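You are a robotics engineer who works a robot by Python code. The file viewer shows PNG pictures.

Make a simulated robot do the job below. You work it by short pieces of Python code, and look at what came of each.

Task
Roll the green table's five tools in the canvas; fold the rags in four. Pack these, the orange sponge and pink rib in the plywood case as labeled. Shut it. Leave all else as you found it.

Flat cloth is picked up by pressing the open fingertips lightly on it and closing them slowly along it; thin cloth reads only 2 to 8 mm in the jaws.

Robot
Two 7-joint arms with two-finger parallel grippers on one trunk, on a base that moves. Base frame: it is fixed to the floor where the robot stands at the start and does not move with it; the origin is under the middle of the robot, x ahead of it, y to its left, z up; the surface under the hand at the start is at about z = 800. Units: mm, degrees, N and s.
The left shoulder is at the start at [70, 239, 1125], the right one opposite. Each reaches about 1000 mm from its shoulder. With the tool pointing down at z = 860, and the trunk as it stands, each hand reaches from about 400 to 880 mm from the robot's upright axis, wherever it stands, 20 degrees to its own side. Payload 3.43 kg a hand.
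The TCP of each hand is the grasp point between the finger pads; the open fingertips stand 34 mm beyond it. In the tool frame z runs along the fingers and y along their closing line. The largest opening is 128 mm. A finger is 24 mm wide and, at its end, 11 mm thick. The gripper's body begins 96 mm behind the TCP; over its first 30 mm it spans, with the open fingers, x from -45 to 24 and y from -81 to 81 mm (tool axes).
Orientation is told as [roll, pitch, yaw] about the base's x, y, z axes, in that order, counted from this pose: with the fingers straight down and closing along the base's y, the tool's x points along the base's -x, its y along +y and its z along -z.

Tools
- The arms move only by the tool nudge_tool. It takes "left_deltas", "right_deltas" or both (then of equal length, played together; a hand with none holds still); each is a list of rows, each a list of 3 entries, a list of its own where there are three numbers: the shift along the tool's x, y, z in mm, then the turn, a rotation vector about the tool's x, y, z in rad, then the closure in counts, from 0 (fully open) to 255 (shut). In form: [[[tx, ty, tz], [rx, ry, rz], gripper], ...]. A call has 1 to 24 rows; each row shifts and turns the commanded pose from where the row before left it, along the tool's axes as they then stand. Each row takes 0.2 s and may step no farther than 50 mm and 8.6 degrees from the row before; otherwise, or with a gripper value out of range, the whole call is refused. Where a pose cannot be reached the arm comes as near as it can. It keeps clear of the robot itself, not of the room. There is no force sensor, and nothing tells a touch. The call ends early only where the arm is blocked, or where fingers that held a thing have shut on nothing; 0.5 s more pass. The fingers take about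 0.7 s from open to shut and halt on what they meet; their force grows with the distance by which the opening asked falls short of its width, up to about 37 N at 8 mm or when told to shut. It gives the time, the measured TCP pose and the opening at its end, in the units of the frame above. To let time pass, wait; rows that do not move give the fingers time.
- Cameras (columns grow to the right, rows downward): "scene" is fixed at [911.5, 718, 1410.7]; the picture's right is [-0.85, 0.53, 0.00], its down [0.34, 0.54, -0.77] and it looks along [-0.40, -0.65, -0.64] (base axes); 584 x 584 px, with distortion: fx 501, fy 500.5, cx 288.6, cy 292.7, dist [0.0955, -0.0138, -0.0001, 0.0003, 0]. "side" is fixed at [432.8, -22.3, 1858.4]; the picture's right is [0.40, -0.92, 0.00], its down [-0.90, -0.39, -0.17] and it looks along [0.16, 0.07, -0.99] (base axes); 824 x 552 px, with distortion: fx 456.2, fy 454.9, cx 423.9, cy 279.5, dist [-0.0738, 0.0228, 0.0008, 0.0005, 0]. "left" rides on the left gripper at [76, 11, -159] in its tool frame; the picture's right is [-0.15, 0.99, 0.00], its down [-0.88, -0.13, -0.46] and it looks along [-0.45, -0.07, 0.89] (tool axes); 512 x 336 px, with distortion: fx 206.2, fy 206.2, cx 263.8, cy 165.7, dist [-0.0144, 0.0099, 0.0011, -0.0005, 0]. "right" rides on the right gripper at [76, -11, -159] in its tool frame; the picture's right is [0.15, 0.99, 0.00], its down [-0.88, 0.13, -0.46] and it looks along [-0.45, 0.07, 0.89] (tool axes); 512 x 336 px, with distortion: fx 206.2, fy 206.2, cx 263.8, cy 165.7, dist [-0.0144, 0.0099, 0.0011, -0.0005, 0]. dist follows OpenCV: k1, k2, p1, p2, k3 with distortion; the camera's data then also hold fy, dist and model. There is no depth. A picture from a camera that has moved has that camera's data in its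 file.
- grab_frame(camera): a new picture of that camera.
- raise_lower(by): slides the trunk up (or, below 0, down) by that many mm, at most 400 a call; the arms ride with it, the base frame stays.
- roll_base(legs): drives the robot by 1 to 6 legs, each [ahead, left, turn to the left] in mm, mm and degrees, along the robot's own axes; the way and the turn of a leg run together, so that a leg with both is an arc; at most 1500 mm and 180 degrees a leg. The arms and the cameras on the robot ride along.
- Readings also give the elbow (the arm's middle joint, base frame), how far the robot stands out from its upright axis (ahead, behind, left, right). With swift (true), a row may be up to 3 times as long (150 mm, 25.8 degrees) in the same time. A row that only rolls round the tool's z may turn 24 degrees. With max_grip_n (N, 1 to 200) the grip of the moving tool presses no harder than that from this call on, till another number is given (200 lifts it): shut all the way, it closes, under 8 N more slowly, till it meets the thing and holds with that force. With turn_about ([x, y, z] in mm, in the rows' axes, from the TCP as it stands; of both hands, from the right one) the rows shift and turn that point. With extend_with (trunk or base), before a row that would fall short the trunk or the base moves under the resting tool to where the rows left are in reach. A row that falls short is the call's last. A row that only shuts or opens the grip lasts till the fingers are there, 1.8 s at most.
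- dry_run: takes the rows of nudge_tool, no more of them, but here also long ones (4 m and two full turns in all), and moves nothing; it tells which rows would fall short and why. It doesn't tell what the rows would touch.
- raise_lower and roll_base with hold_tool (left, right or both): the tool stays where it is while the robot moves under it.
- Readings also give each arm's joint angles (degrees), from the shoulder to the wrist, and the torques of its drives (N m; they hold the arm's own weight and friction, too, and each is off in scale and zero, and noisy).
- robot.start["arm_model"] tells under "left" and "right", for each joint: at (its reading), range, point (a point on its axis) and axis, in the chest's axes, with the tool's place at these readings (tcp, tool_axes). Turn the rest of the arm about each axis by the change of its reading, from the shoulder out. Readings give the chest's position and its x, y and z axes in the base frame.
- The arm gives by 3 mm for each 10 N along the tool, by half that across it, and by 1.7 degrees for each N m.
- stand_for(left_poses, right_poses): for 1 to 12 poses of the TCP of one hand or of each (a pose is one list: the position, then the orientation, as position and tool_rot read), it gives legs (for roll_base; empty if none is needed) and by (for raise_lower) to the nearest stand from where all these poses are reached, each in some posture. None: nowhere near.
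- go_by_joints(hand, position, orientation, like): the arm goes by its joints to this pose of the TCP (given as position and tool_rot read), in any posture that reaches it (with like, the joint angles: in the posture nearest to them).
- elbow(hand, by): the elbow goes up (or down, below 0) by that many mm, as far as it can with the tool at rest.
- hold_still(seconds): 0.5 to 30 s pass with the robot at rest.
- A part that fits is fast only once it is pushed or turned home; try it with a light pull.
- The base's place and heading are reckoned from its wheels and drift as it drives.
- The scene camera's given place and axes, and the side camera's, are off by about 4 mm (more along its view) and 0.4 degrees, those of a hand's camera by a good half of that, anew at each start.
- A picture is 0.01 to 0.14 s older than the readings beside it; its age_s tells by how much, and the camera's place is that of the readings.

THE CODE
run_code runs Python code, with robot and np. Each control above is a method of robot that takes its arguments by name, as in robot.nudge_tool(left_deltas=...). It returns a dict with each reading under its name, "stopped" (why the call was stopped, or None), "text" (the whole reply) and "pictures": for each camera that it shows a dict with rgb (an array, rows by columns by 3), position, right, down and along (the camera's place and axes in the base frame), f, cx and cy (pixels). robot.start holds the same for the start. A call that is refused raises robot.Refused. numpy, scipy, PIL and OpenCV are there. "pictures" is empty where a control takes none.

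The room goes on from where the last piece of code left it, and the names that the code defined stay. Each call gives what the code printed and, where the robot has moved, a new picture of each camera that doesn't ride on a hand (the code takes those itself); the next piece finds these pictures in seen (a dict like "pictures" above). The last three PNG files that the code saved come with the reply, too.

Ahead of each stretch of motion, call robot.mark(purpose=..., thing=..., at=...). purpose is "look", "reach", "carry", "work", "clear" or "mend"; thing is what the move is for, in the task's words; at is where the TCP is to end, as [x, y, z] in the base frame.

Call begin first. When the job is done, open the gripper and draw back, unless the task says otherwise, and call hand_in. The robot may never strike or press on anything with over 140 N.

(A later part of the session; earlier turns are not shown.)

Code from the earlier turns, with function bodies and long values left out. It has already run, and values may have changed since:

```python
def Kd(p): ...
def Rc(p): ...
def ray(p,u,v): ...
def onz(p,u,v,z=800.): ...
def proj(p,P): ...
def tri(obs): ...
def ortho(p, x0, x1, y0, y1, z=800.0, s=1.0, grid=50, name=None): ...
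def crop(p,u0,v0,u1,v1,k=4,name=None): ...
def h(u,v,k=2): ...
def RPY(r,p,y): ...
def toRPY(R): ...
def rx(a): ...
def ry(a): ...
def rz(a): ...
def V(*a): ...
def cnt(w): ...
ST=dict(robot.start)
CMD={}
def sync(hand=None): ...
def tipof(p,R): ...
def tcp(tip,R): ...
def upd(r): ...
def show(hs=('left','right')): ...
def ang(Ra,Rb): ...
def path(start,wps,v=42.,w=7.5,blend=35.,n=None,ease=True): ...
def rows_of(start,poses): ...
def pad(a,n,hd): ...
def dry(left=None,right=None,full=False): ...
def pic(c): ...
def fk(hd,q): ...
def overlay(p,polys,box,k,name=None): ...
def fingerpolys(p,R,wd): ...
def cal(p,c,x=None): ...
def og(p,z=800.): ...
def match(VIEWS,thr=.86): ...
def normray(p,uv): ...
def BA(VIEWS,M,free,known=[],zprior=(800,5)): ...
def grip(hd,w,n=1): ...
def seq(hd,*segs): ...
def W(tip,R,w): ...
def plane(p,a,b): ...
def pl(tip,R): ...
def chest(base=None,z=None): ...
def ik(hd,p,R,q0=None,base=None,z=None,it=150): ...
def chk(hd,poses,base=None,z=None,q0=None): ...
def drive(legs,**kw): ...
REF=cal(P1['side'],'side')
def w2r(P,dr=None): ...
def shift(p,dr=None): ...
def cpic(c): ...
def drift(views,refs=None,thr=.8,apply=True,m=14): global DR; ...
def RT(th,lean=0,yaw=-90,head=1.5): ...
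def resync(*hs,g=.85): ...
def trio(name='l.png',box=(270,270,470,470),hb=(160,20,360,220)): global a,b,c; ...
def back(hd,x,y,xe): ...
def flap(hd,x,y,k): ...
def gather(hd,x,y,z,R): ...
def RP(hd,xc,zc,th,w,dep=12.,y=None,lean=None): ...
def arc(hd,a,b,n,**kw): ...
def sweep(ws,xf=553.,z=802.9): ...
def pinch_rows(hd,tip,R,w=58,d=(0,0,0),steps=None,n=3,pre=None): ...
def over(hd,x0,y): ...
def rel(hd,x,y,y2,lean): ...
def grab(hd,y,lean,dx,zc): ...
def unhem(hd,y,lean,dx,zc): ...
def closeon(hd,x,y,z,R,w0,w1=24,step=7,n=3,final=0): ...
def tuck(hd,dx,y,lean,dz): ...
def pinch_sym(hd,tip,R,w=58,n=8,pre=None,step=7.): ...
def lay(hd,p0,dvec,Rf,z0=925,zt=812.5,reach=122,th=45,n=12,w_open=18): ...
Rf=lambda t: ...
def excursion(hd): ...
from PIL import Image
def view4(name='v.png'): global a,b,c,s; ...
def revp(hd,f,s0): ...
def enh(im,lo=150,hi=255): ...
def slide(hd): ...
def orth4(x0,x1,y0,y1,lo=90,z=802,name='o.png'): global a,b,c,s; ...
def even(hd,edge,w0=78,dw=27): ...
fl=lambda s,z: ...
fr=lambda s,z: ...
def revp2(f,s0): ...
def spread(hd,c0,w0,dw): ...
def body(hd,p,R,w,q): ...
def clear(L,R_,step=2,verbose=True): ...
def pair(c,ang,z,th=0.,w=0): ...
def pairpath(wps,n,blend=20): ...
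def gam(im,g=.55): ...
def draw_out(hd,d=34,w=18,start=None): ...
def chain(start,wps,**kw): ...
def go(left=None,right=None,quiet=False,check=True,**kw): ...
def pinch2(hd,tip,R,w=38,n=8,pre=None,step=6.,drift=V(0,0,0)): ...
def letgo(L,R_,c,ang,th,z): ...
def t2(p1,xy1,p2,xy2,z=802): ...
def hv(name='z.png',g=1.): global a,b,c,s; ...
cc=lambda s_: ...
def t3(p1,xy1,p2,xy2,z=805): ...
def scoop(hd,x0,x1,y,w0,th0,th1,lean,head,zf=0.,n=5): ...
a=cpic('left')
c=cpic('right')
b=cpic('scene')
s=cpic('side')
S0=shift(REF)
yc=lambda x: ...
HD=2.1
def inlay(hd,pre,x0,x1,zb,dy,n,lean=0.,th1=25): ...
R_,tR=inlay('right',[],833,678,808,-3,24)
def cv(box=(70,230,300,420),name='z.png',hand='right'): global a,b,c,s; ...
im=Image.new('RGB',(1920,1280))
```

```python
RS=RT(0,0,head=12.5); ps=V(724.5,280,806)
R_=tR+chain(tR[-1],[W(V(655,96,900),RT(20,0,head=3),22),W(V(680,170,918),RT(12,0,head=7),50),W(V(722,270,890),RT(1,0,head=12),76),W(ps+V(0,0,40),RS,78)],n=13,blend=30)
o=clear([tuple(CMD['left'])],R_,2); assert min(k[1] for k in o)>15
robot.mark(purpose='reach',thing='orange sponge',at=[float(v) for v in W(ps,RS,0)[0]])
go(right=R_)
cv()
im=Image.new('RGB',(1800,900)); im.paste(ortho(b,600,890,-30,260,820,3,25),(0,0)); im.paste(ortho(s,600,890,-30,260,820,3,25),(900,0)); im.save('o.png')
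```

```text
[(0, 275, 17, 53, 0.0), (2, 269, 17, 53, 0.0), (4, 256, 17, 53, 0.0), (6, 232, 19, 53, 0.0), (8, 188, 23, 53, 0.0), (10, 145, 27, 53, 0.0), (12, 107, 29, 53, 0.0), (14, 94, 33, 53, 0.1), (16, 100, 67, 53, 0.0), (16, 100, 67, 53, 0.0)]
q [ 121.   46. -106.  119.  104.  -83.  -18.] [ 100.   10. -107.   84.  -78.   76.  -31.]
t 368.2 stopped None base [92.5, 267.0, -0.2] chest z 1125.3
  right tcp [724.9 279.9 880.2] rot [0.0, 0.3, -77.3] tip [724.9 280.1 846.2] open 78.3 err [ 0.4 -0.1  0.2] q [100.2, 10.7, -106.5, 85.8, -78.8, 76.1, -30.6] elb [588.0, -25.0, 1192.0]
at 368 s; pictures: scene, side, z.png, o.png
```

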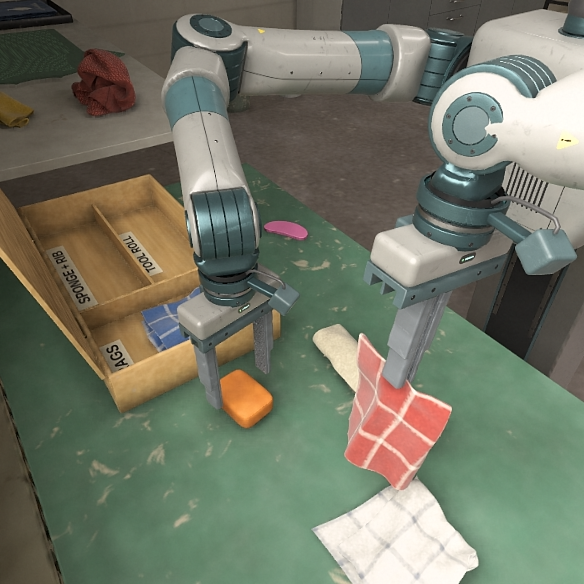

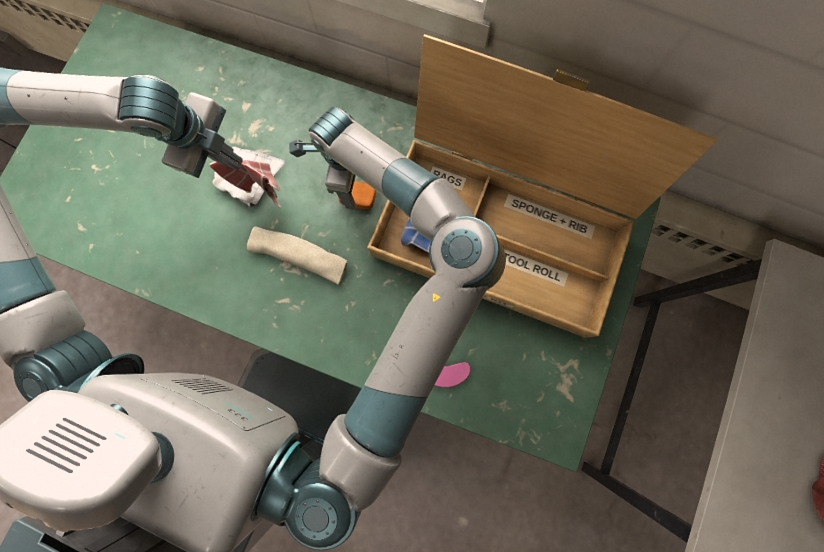

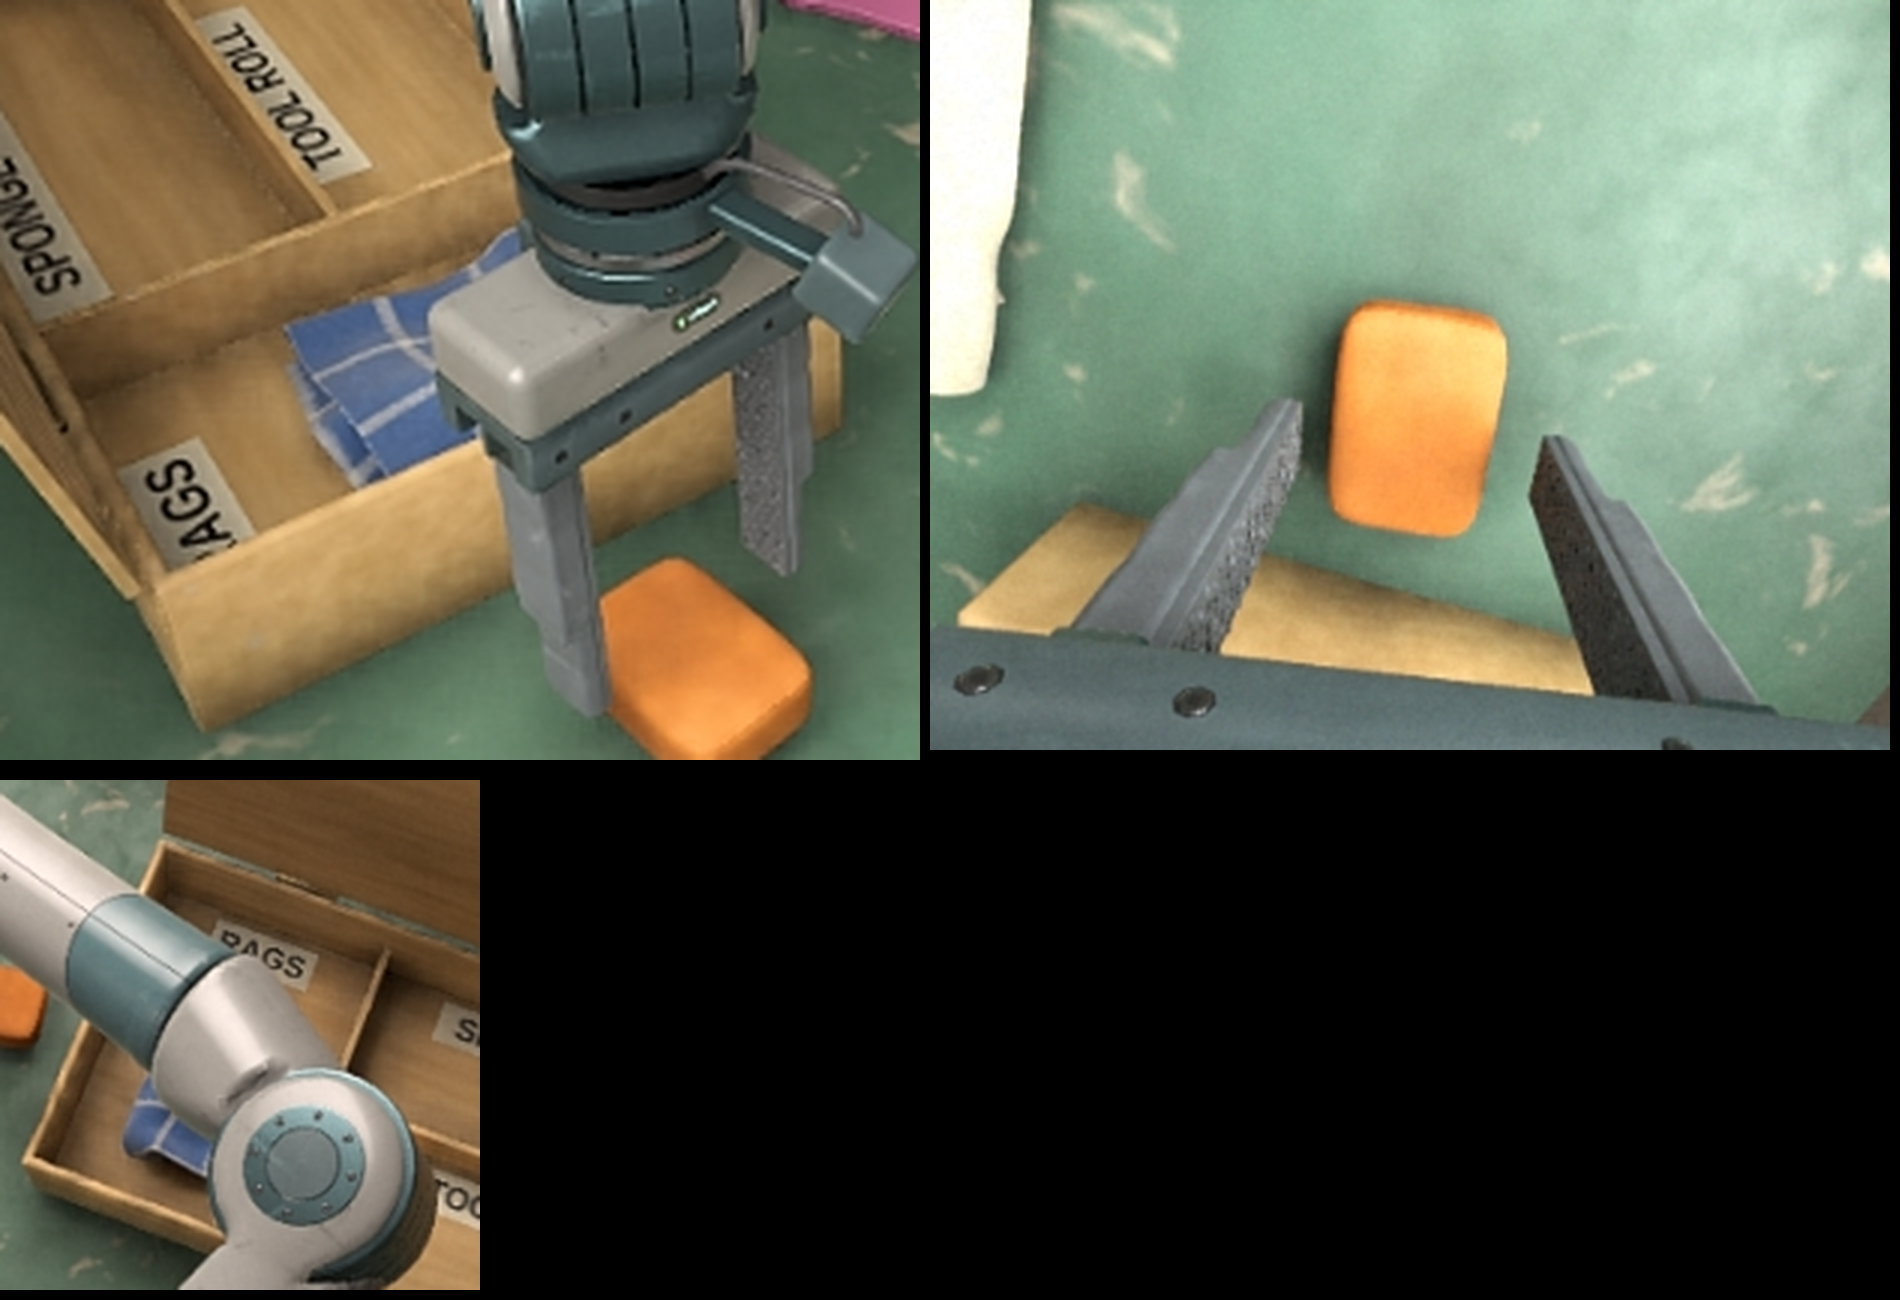

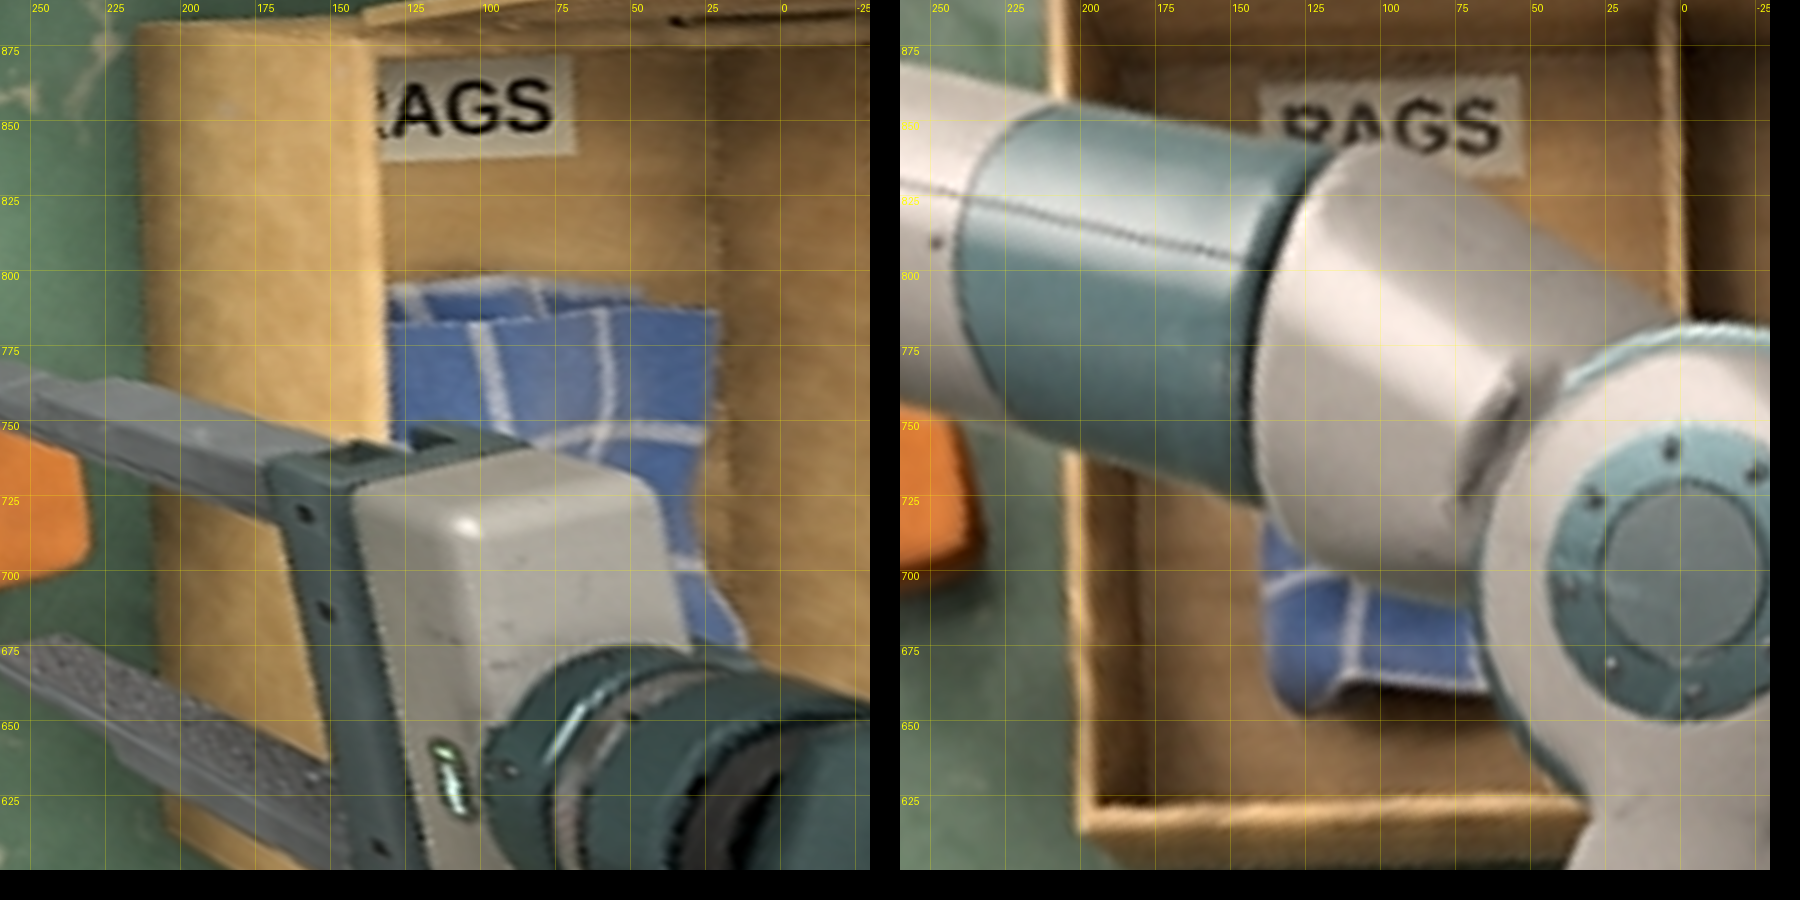

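```python
R_=seq('right',('p',[W(ps,RS,76)],dict(n=4)),('g',66,1),('g',0,1))
go(right=R_,max_grip_n=6)
w_s=ST['right_opening']; assert 45<w_s<62
RP=RT(0,0,yaw=0,head=HD)
R_=seq('right',('p',[W(V(726,276,905),RS,0),W(V(775,110,922),RT(0,0,yaw=-42,head=HD),0),W(V(821,-95,905),RP,0),W(V(822,-100,845),RP,0)],dict(n=20,blend=40)))
o=clear([tuple(CMD['left'])],R_,3); assert min(k[1] for k in o)>15
robot.mark(purpose='carry',thing='orange sponge',at=[822,-100,848])
go(right=R_)
cv()
im=Image.new('RGB',(1800,900)); im.paste(ortho(b,600,890,-30,260,820,3,25),(0,0)); im.paste(ortho(s,600,890,-30,260,820,3,25),(900,0)); im.save('o.png')
```

```text
t 371.4 stopped None base [92.5, 267.0, -0.2] chest z 1125.3
  right tcp [725.2 280.  840.4] rot [-0.2, 0.0, -77.3] tip [725.1 280.  806.4] open 49.9 err [0.7 0.  0.4] q [97.0, 10.1, -108.0, 84.9, -81.4, 74.0, -30.3] elb [592.0, -21.0, 1167.9]
[(0, 99, 68, 53, 0.0), (3, 88, 33, 53, 0.1), (6, 166, 33, 53, 0.0), (9, 261, 33, 53, 0.0), (12, 361, 33, 52, 0.0), (15, 441, 33, 52, 0.0), (18, 490, 33, 52, 0.0), (19, 493, 33, 52, 0.0)]
q [ 121.   46. -106.  119.  104.  -83.  -18.] [  95.   40. -103.   70.  -83.   83. -154.]
t 375.9 stopped None base [92.5, 267.0, -0.2] chest z 1125.6
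  right tcp [ 822.3 -101.3  878.3] rot [-0.1, -0.1, 1.8] tip [ 822.4 -101.4  844.3] open 49.9 err [ 0.3 -1.3 -0.7] q [95.5, 41.2, -102.0, 71.2, -83.6, 83.3, -152.8] elb [508.0, -234.0, 1152.0]
at 376 s; pictures: scene, side, z.png, o.png
```

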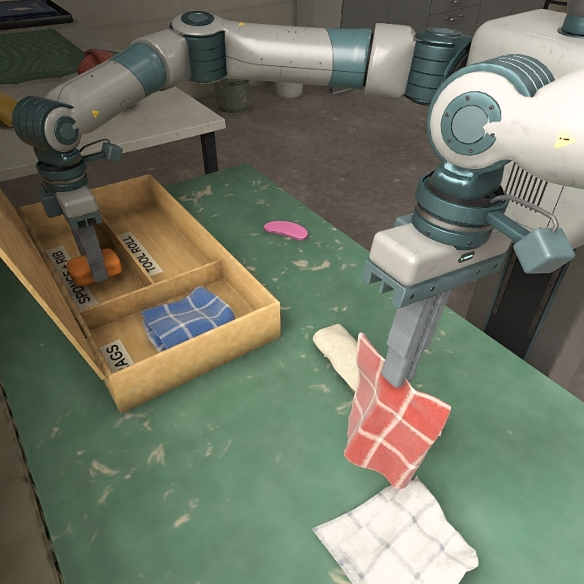

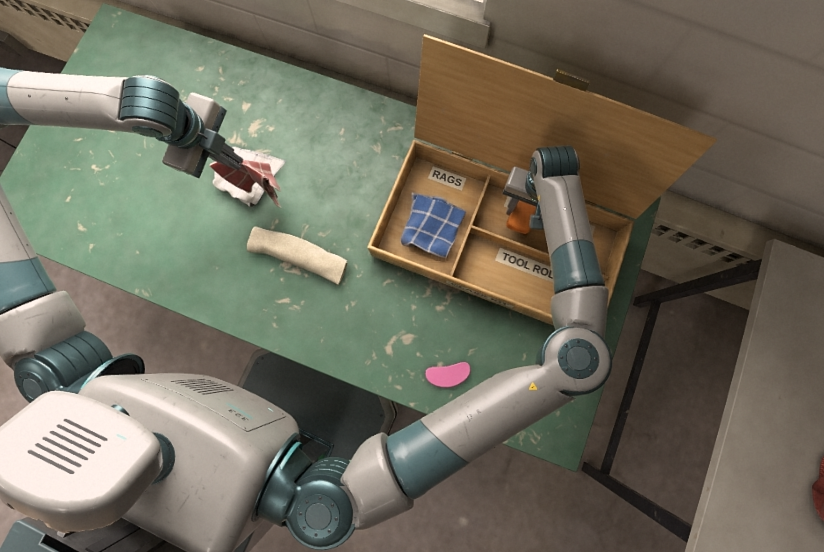

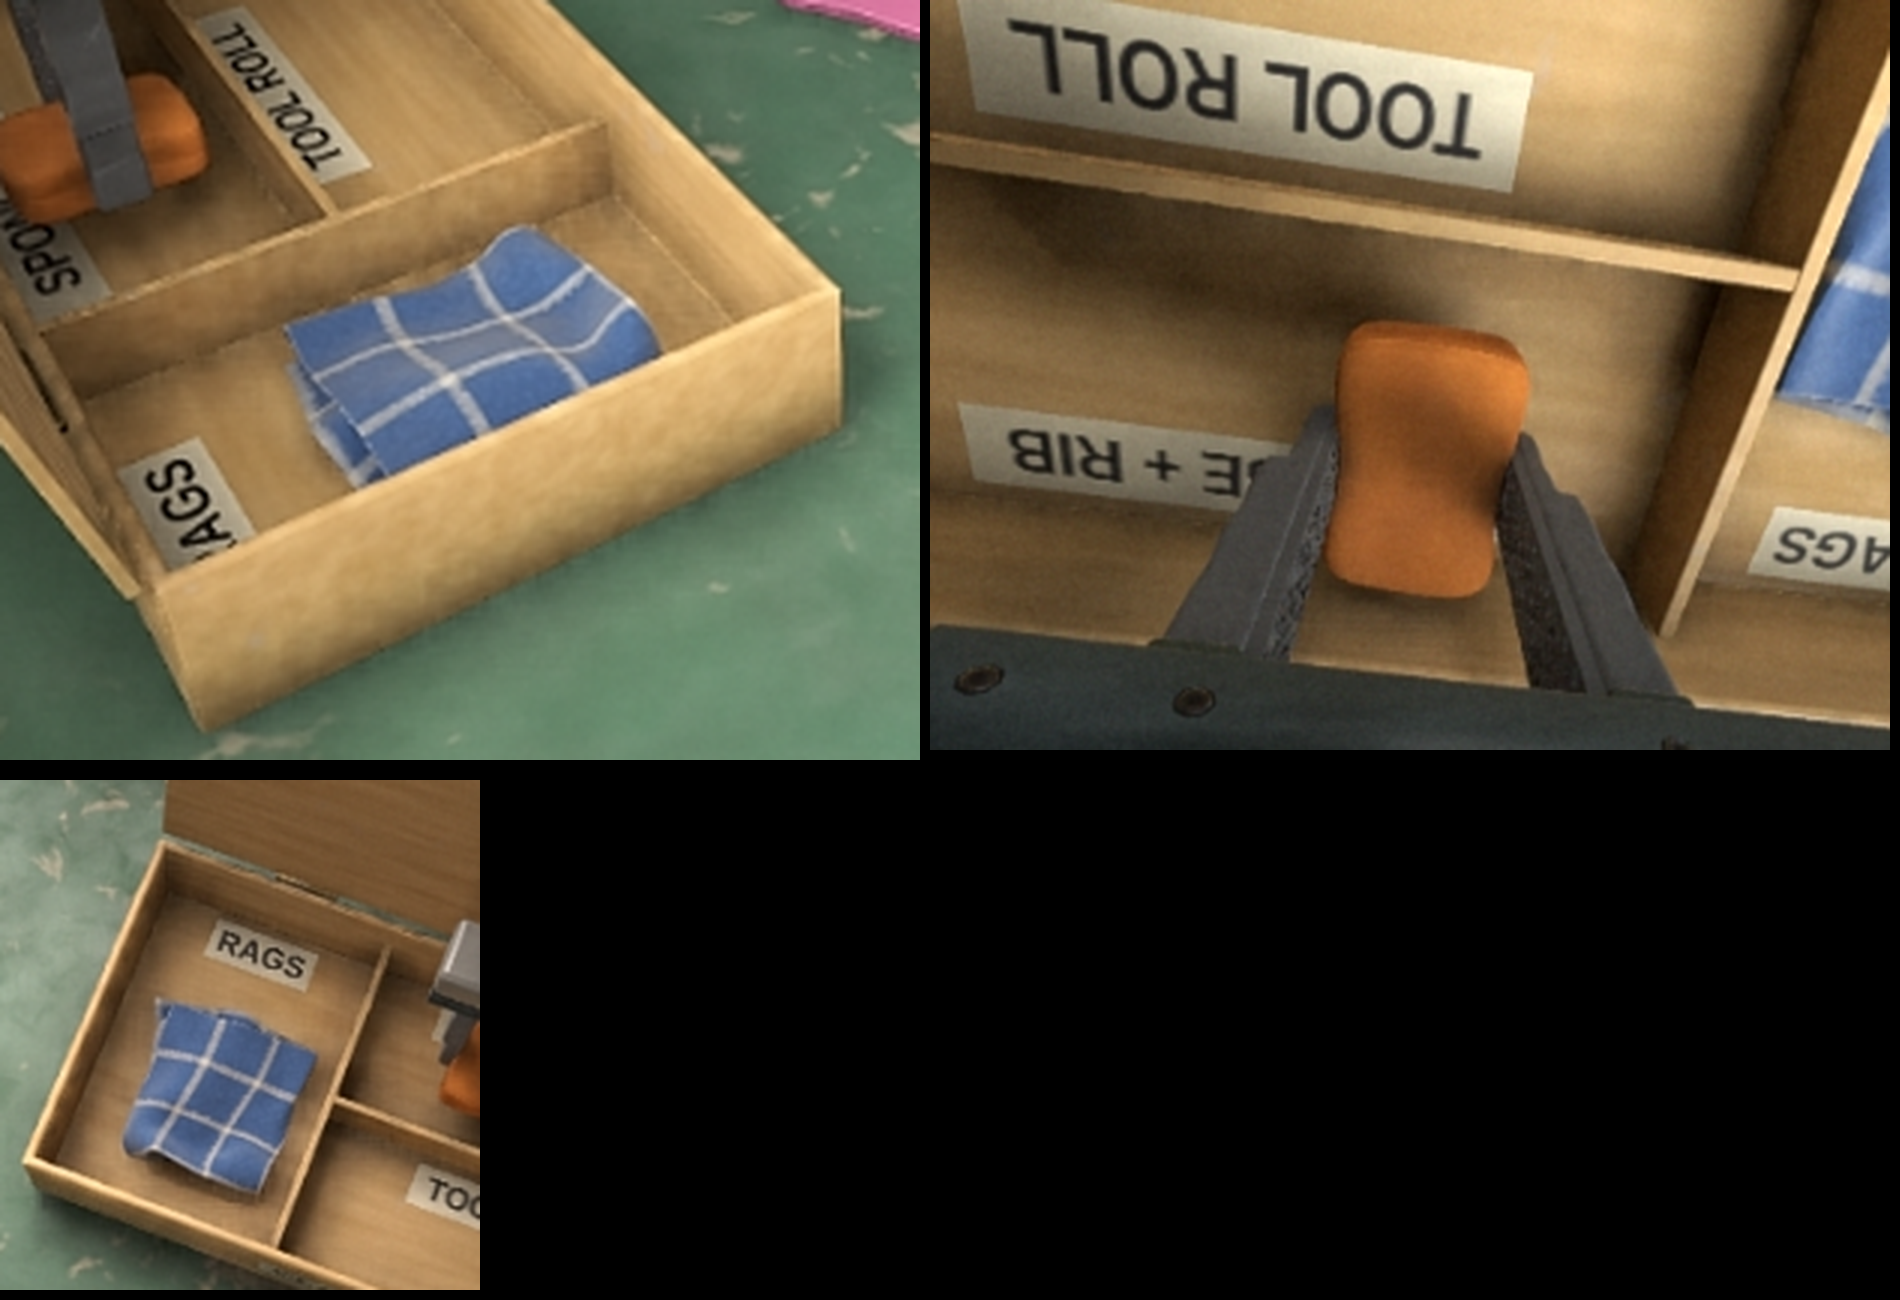

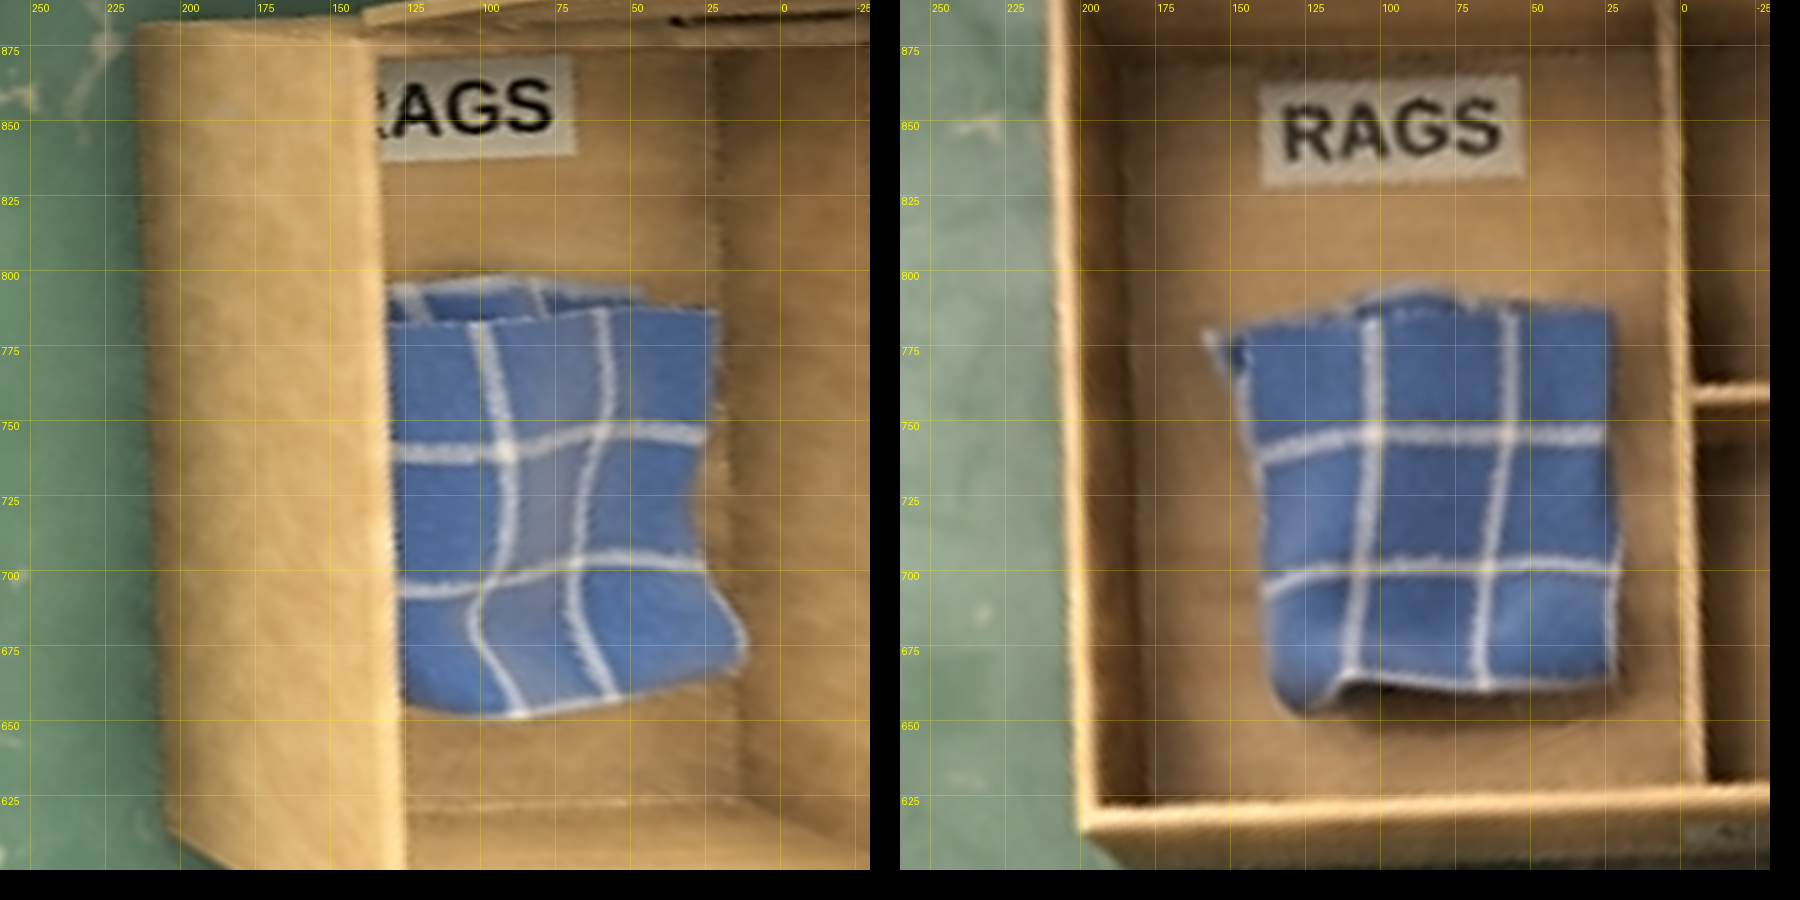

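```python
im=Image.new('RGB',(1920,1280))
for i,z in enumerate((802,808)):
    im.paste(ortho(s,340,500,-170,-10,z,4,20),(0,640*i)); im.paste(ortho(b,340,500,-170,-10,z,4,20),(640,640*i))
im.paste(crop(b,255,210,320,250,9),(1300,0)); im.paste(crop(s,415,350,480,400,9),(1300,500))
im.save('o.png')
```

```text
at 376 s; pictures: o.png
```

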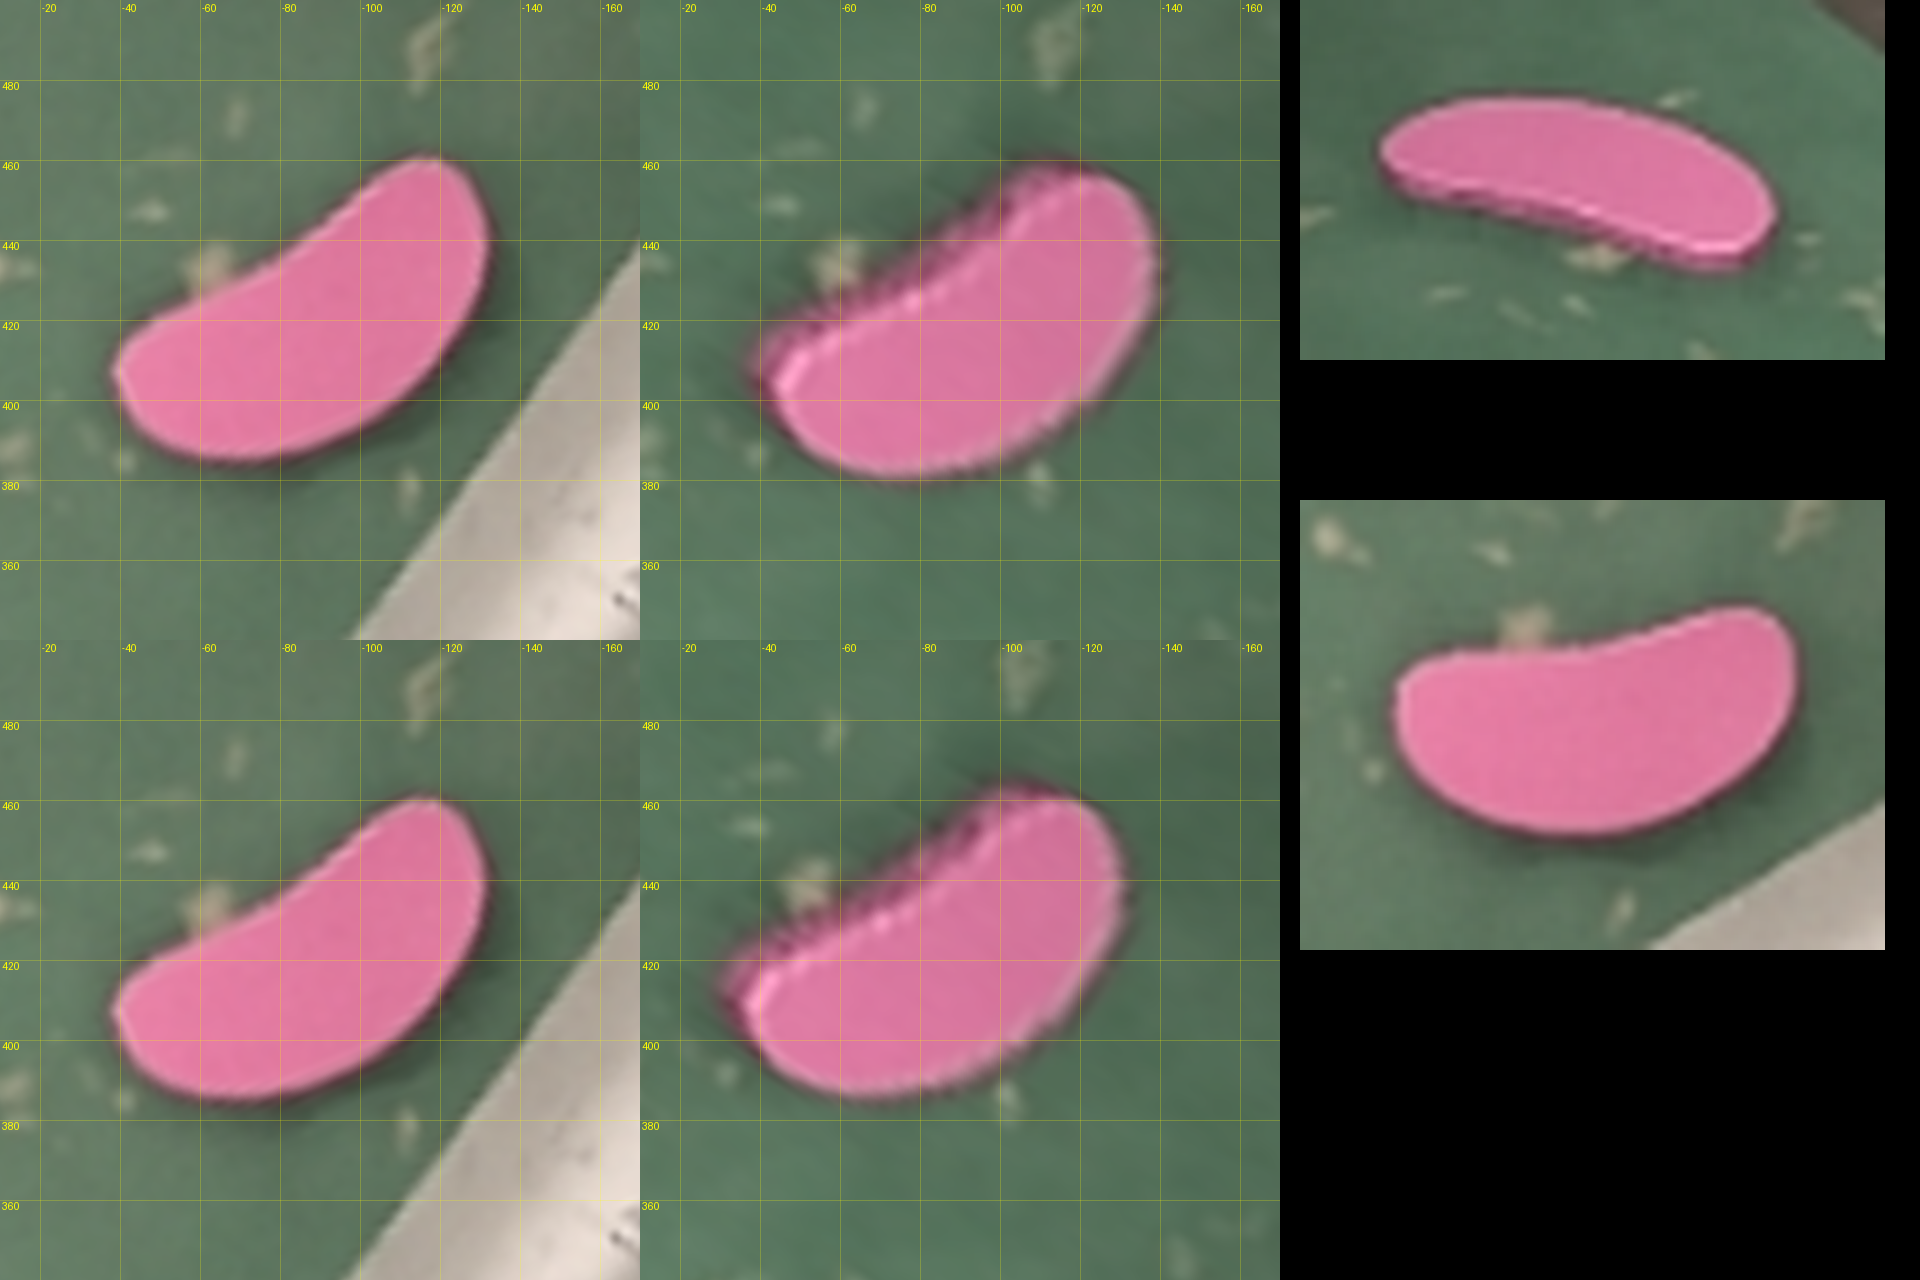

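```python
resync()
pS=V(822,-100,814)
R_=seq('right',('p',[W(pS,RP,0)],dict(n=4)))
R_+=[W(pS+V(0,0,-.6),RP,0),W(pS+V(0,0,.2),RP,62),W(pS+V(0,0,1.2),RP,72),W(pS+V(0,0,3),RP,72)]
R_+=chain(R_[-1],[W(V(821,-101,870),RP,72),W(V(790,-130,925),RT(3,0,yaw=-8,head=HD),72)],n=8,blend=25)
PL=lambda x,z,th,w=0,dy=0:W(V(x,yc(x)+dy,z),RT(th,0,head=HD),w)
L=seq('left',('p',[W(V(745,250,1018),RT(15,0,head=HD),0),PL(826,1014,20)],dict(n=16,blend=60)))
o=clear(L,R_,2); assert min(k[1] for k in o)>15
robot.mark(purpose='carry',thing='orange sponge and red rag',at=[float(v) for v in L[-1][0]])
go(left=L,right=R_)
cv(box=(40,150,270,340),hand='left')
```

```text
[(0, 481, 33, 52, 0.0), (2, 433, 33, 12, 0.0), (4, 378, 33, 12, 0.0), (6, 322, 33, 12, 0.0), (8, 264, 33, 12, 0.0), (10, 205, 33, 12, 0.0), (12, 159, 29, 12, 0.0), (14, 114, 23, 52, 0.0), (15, 106, 23, 52, 0.0)]
q [ 111.  -12. -103.   54.   98.  -80.  -23.] [ 103.   48. -101.   80.  -83.   88. -143.]
t 380.9 stopped None base [92.5, 267.0, -0.2] chest z 1126.1
  left tcp [ 814.9   99.7 1045.5] rot [20.0, 0.0, -87.7] tip [ 826.5  100.2 1013.6] open 2.2 err [ 0.5  2.2 -0.4] q [111.3, -10.9, -103.5, 56.6, 98.2, -79.9, -21.1] elb [557.0, 391.0, 1270.0]
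  right tcp [ 788.2 -129.8  958.4] rot [0.7, -2.9, -5.9] tip [ 790.  -129.6  924.4] open 71.8 err [-0.   0.3 -0.6] q [103.5, 48.7, -101.3, 81.1, -82.6, 87.3, -142.7] elb [466.0, -277.0, 1192.0]
at 382 s; pictures: scene, side, z.png
```

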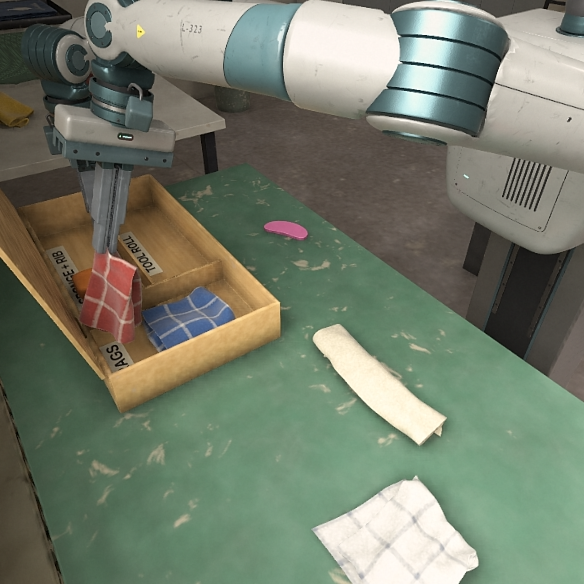

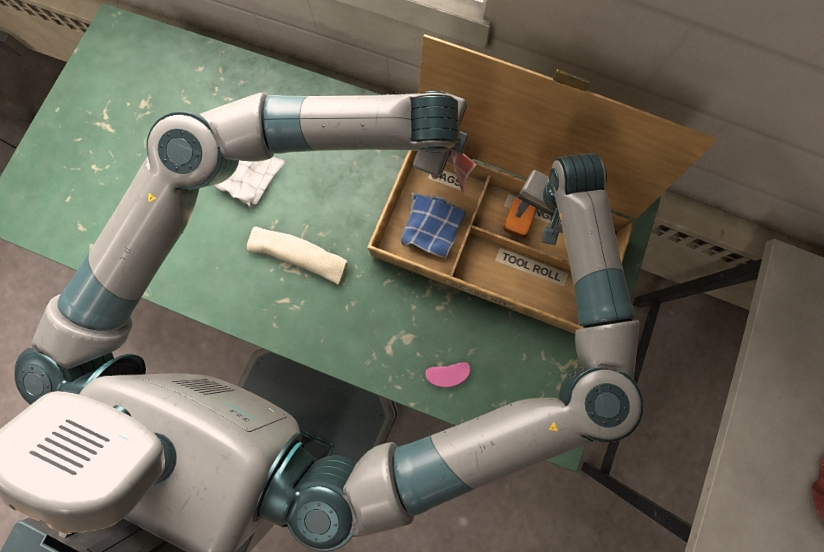

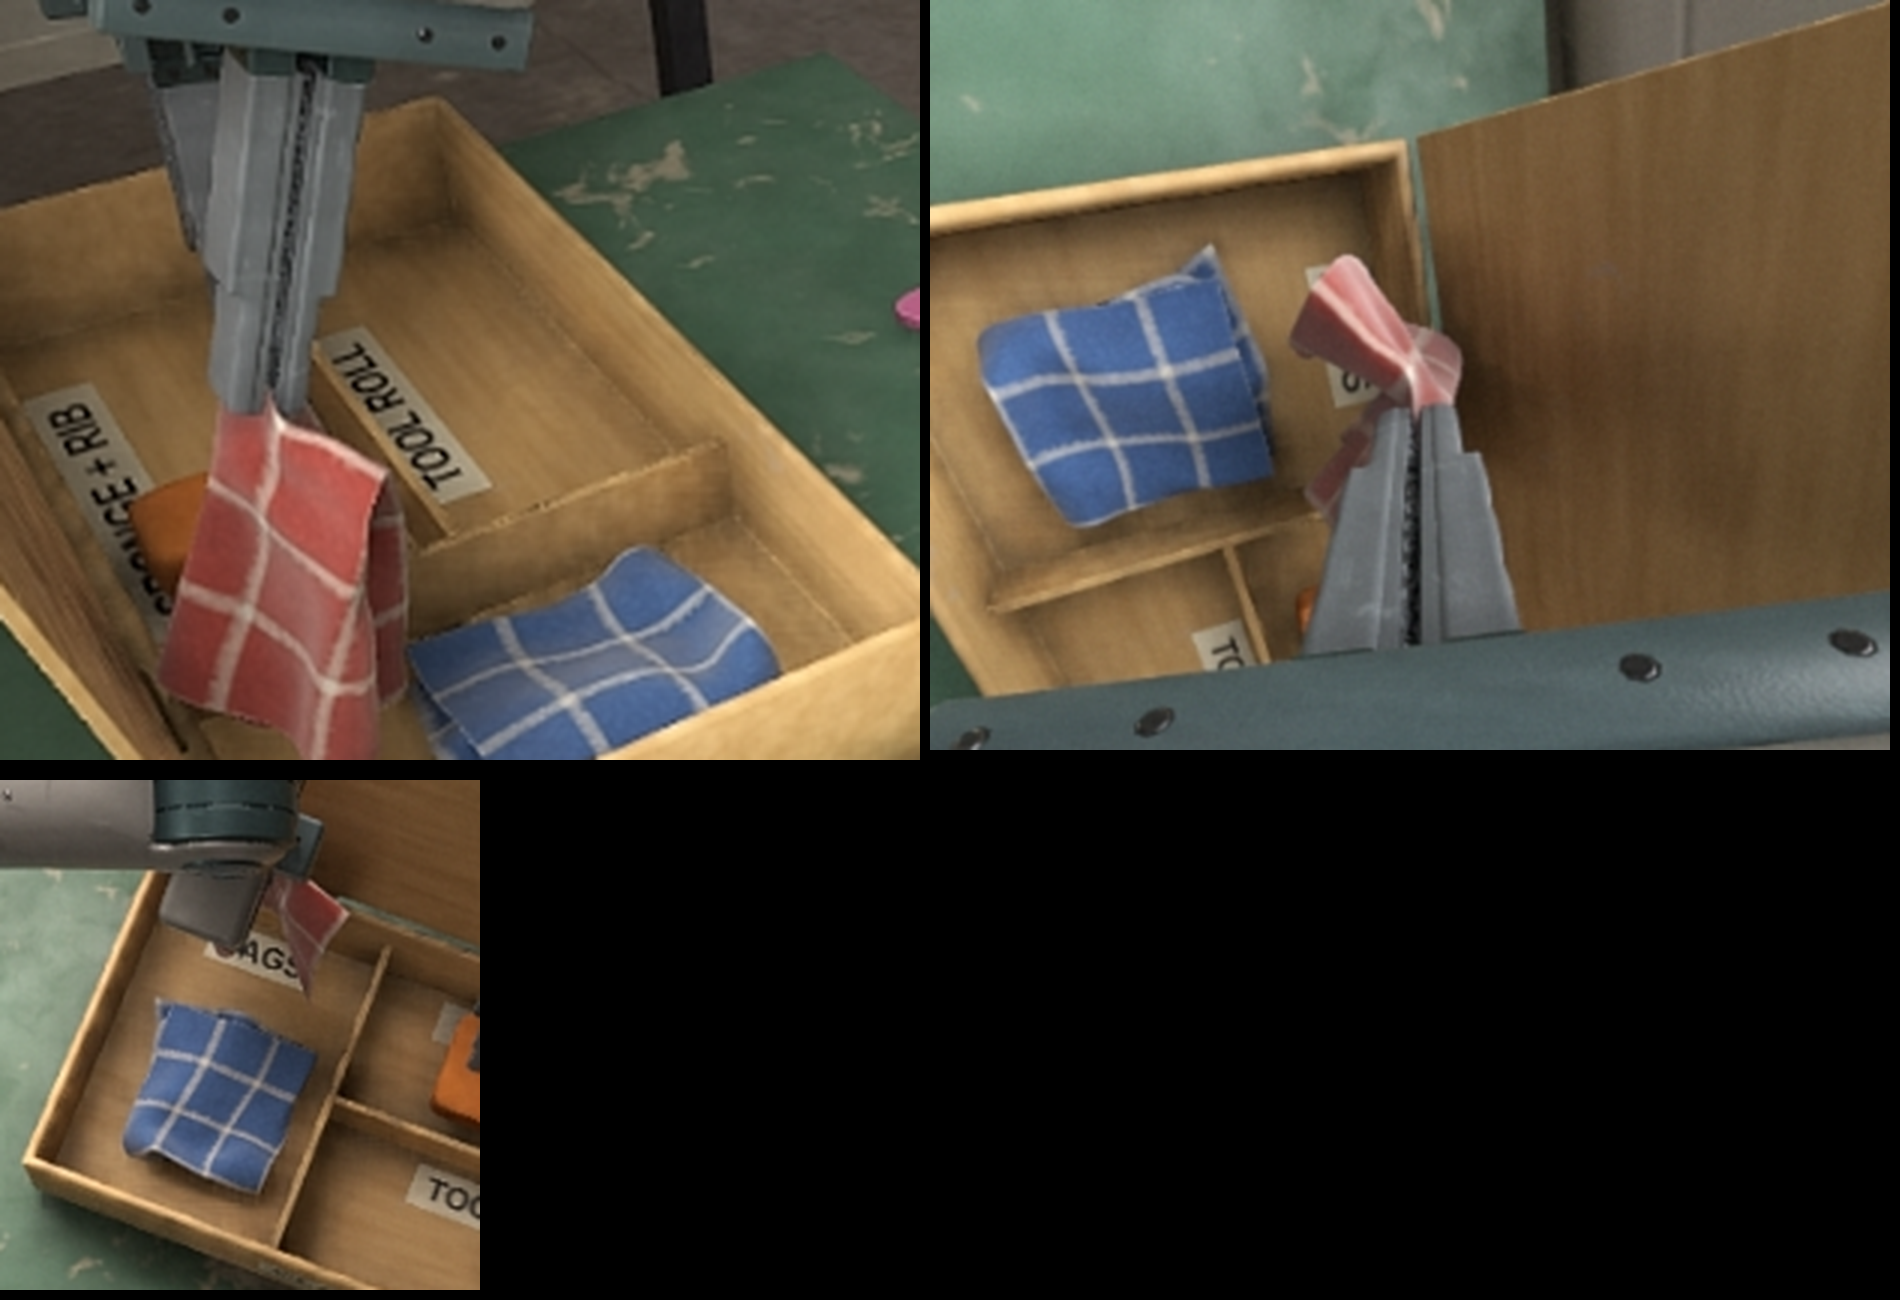

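```python
import inspect
show()
```

```text
t 380.9 stopped None base [92.5, 267.0, -0.2] chest z 1126.1
  left tcp [ 814.9   99.7 1045.5] rot [20.0, 0.0, -87.7] tip [ 826.5  100.2 1013.6] open 2.2 err [ 0.5  2.2 -0.4] q [111.3, -10.9, -103.5, 56.6, 98.2, -79.9, -21.1] elb [557.0, 391.0, 1270.0]
  right tcp [ 788.2 -129.8  958.4] rot [0.7, -2.9, -5.9] tip [ 790.  -129.6  924.4] open 71.8 err [-0.   0.3 -0.6] q [103.5, 48.7, -101.3, 81.1, -82.6, 87.3, -142.7] elb [466.0, -277.0, 1192.0]
at 382 s; pictures: none, as the robot has not moved
```

```python
cv()
view4()
```

```text
at 382 s; pictures: z.png, v.png
```

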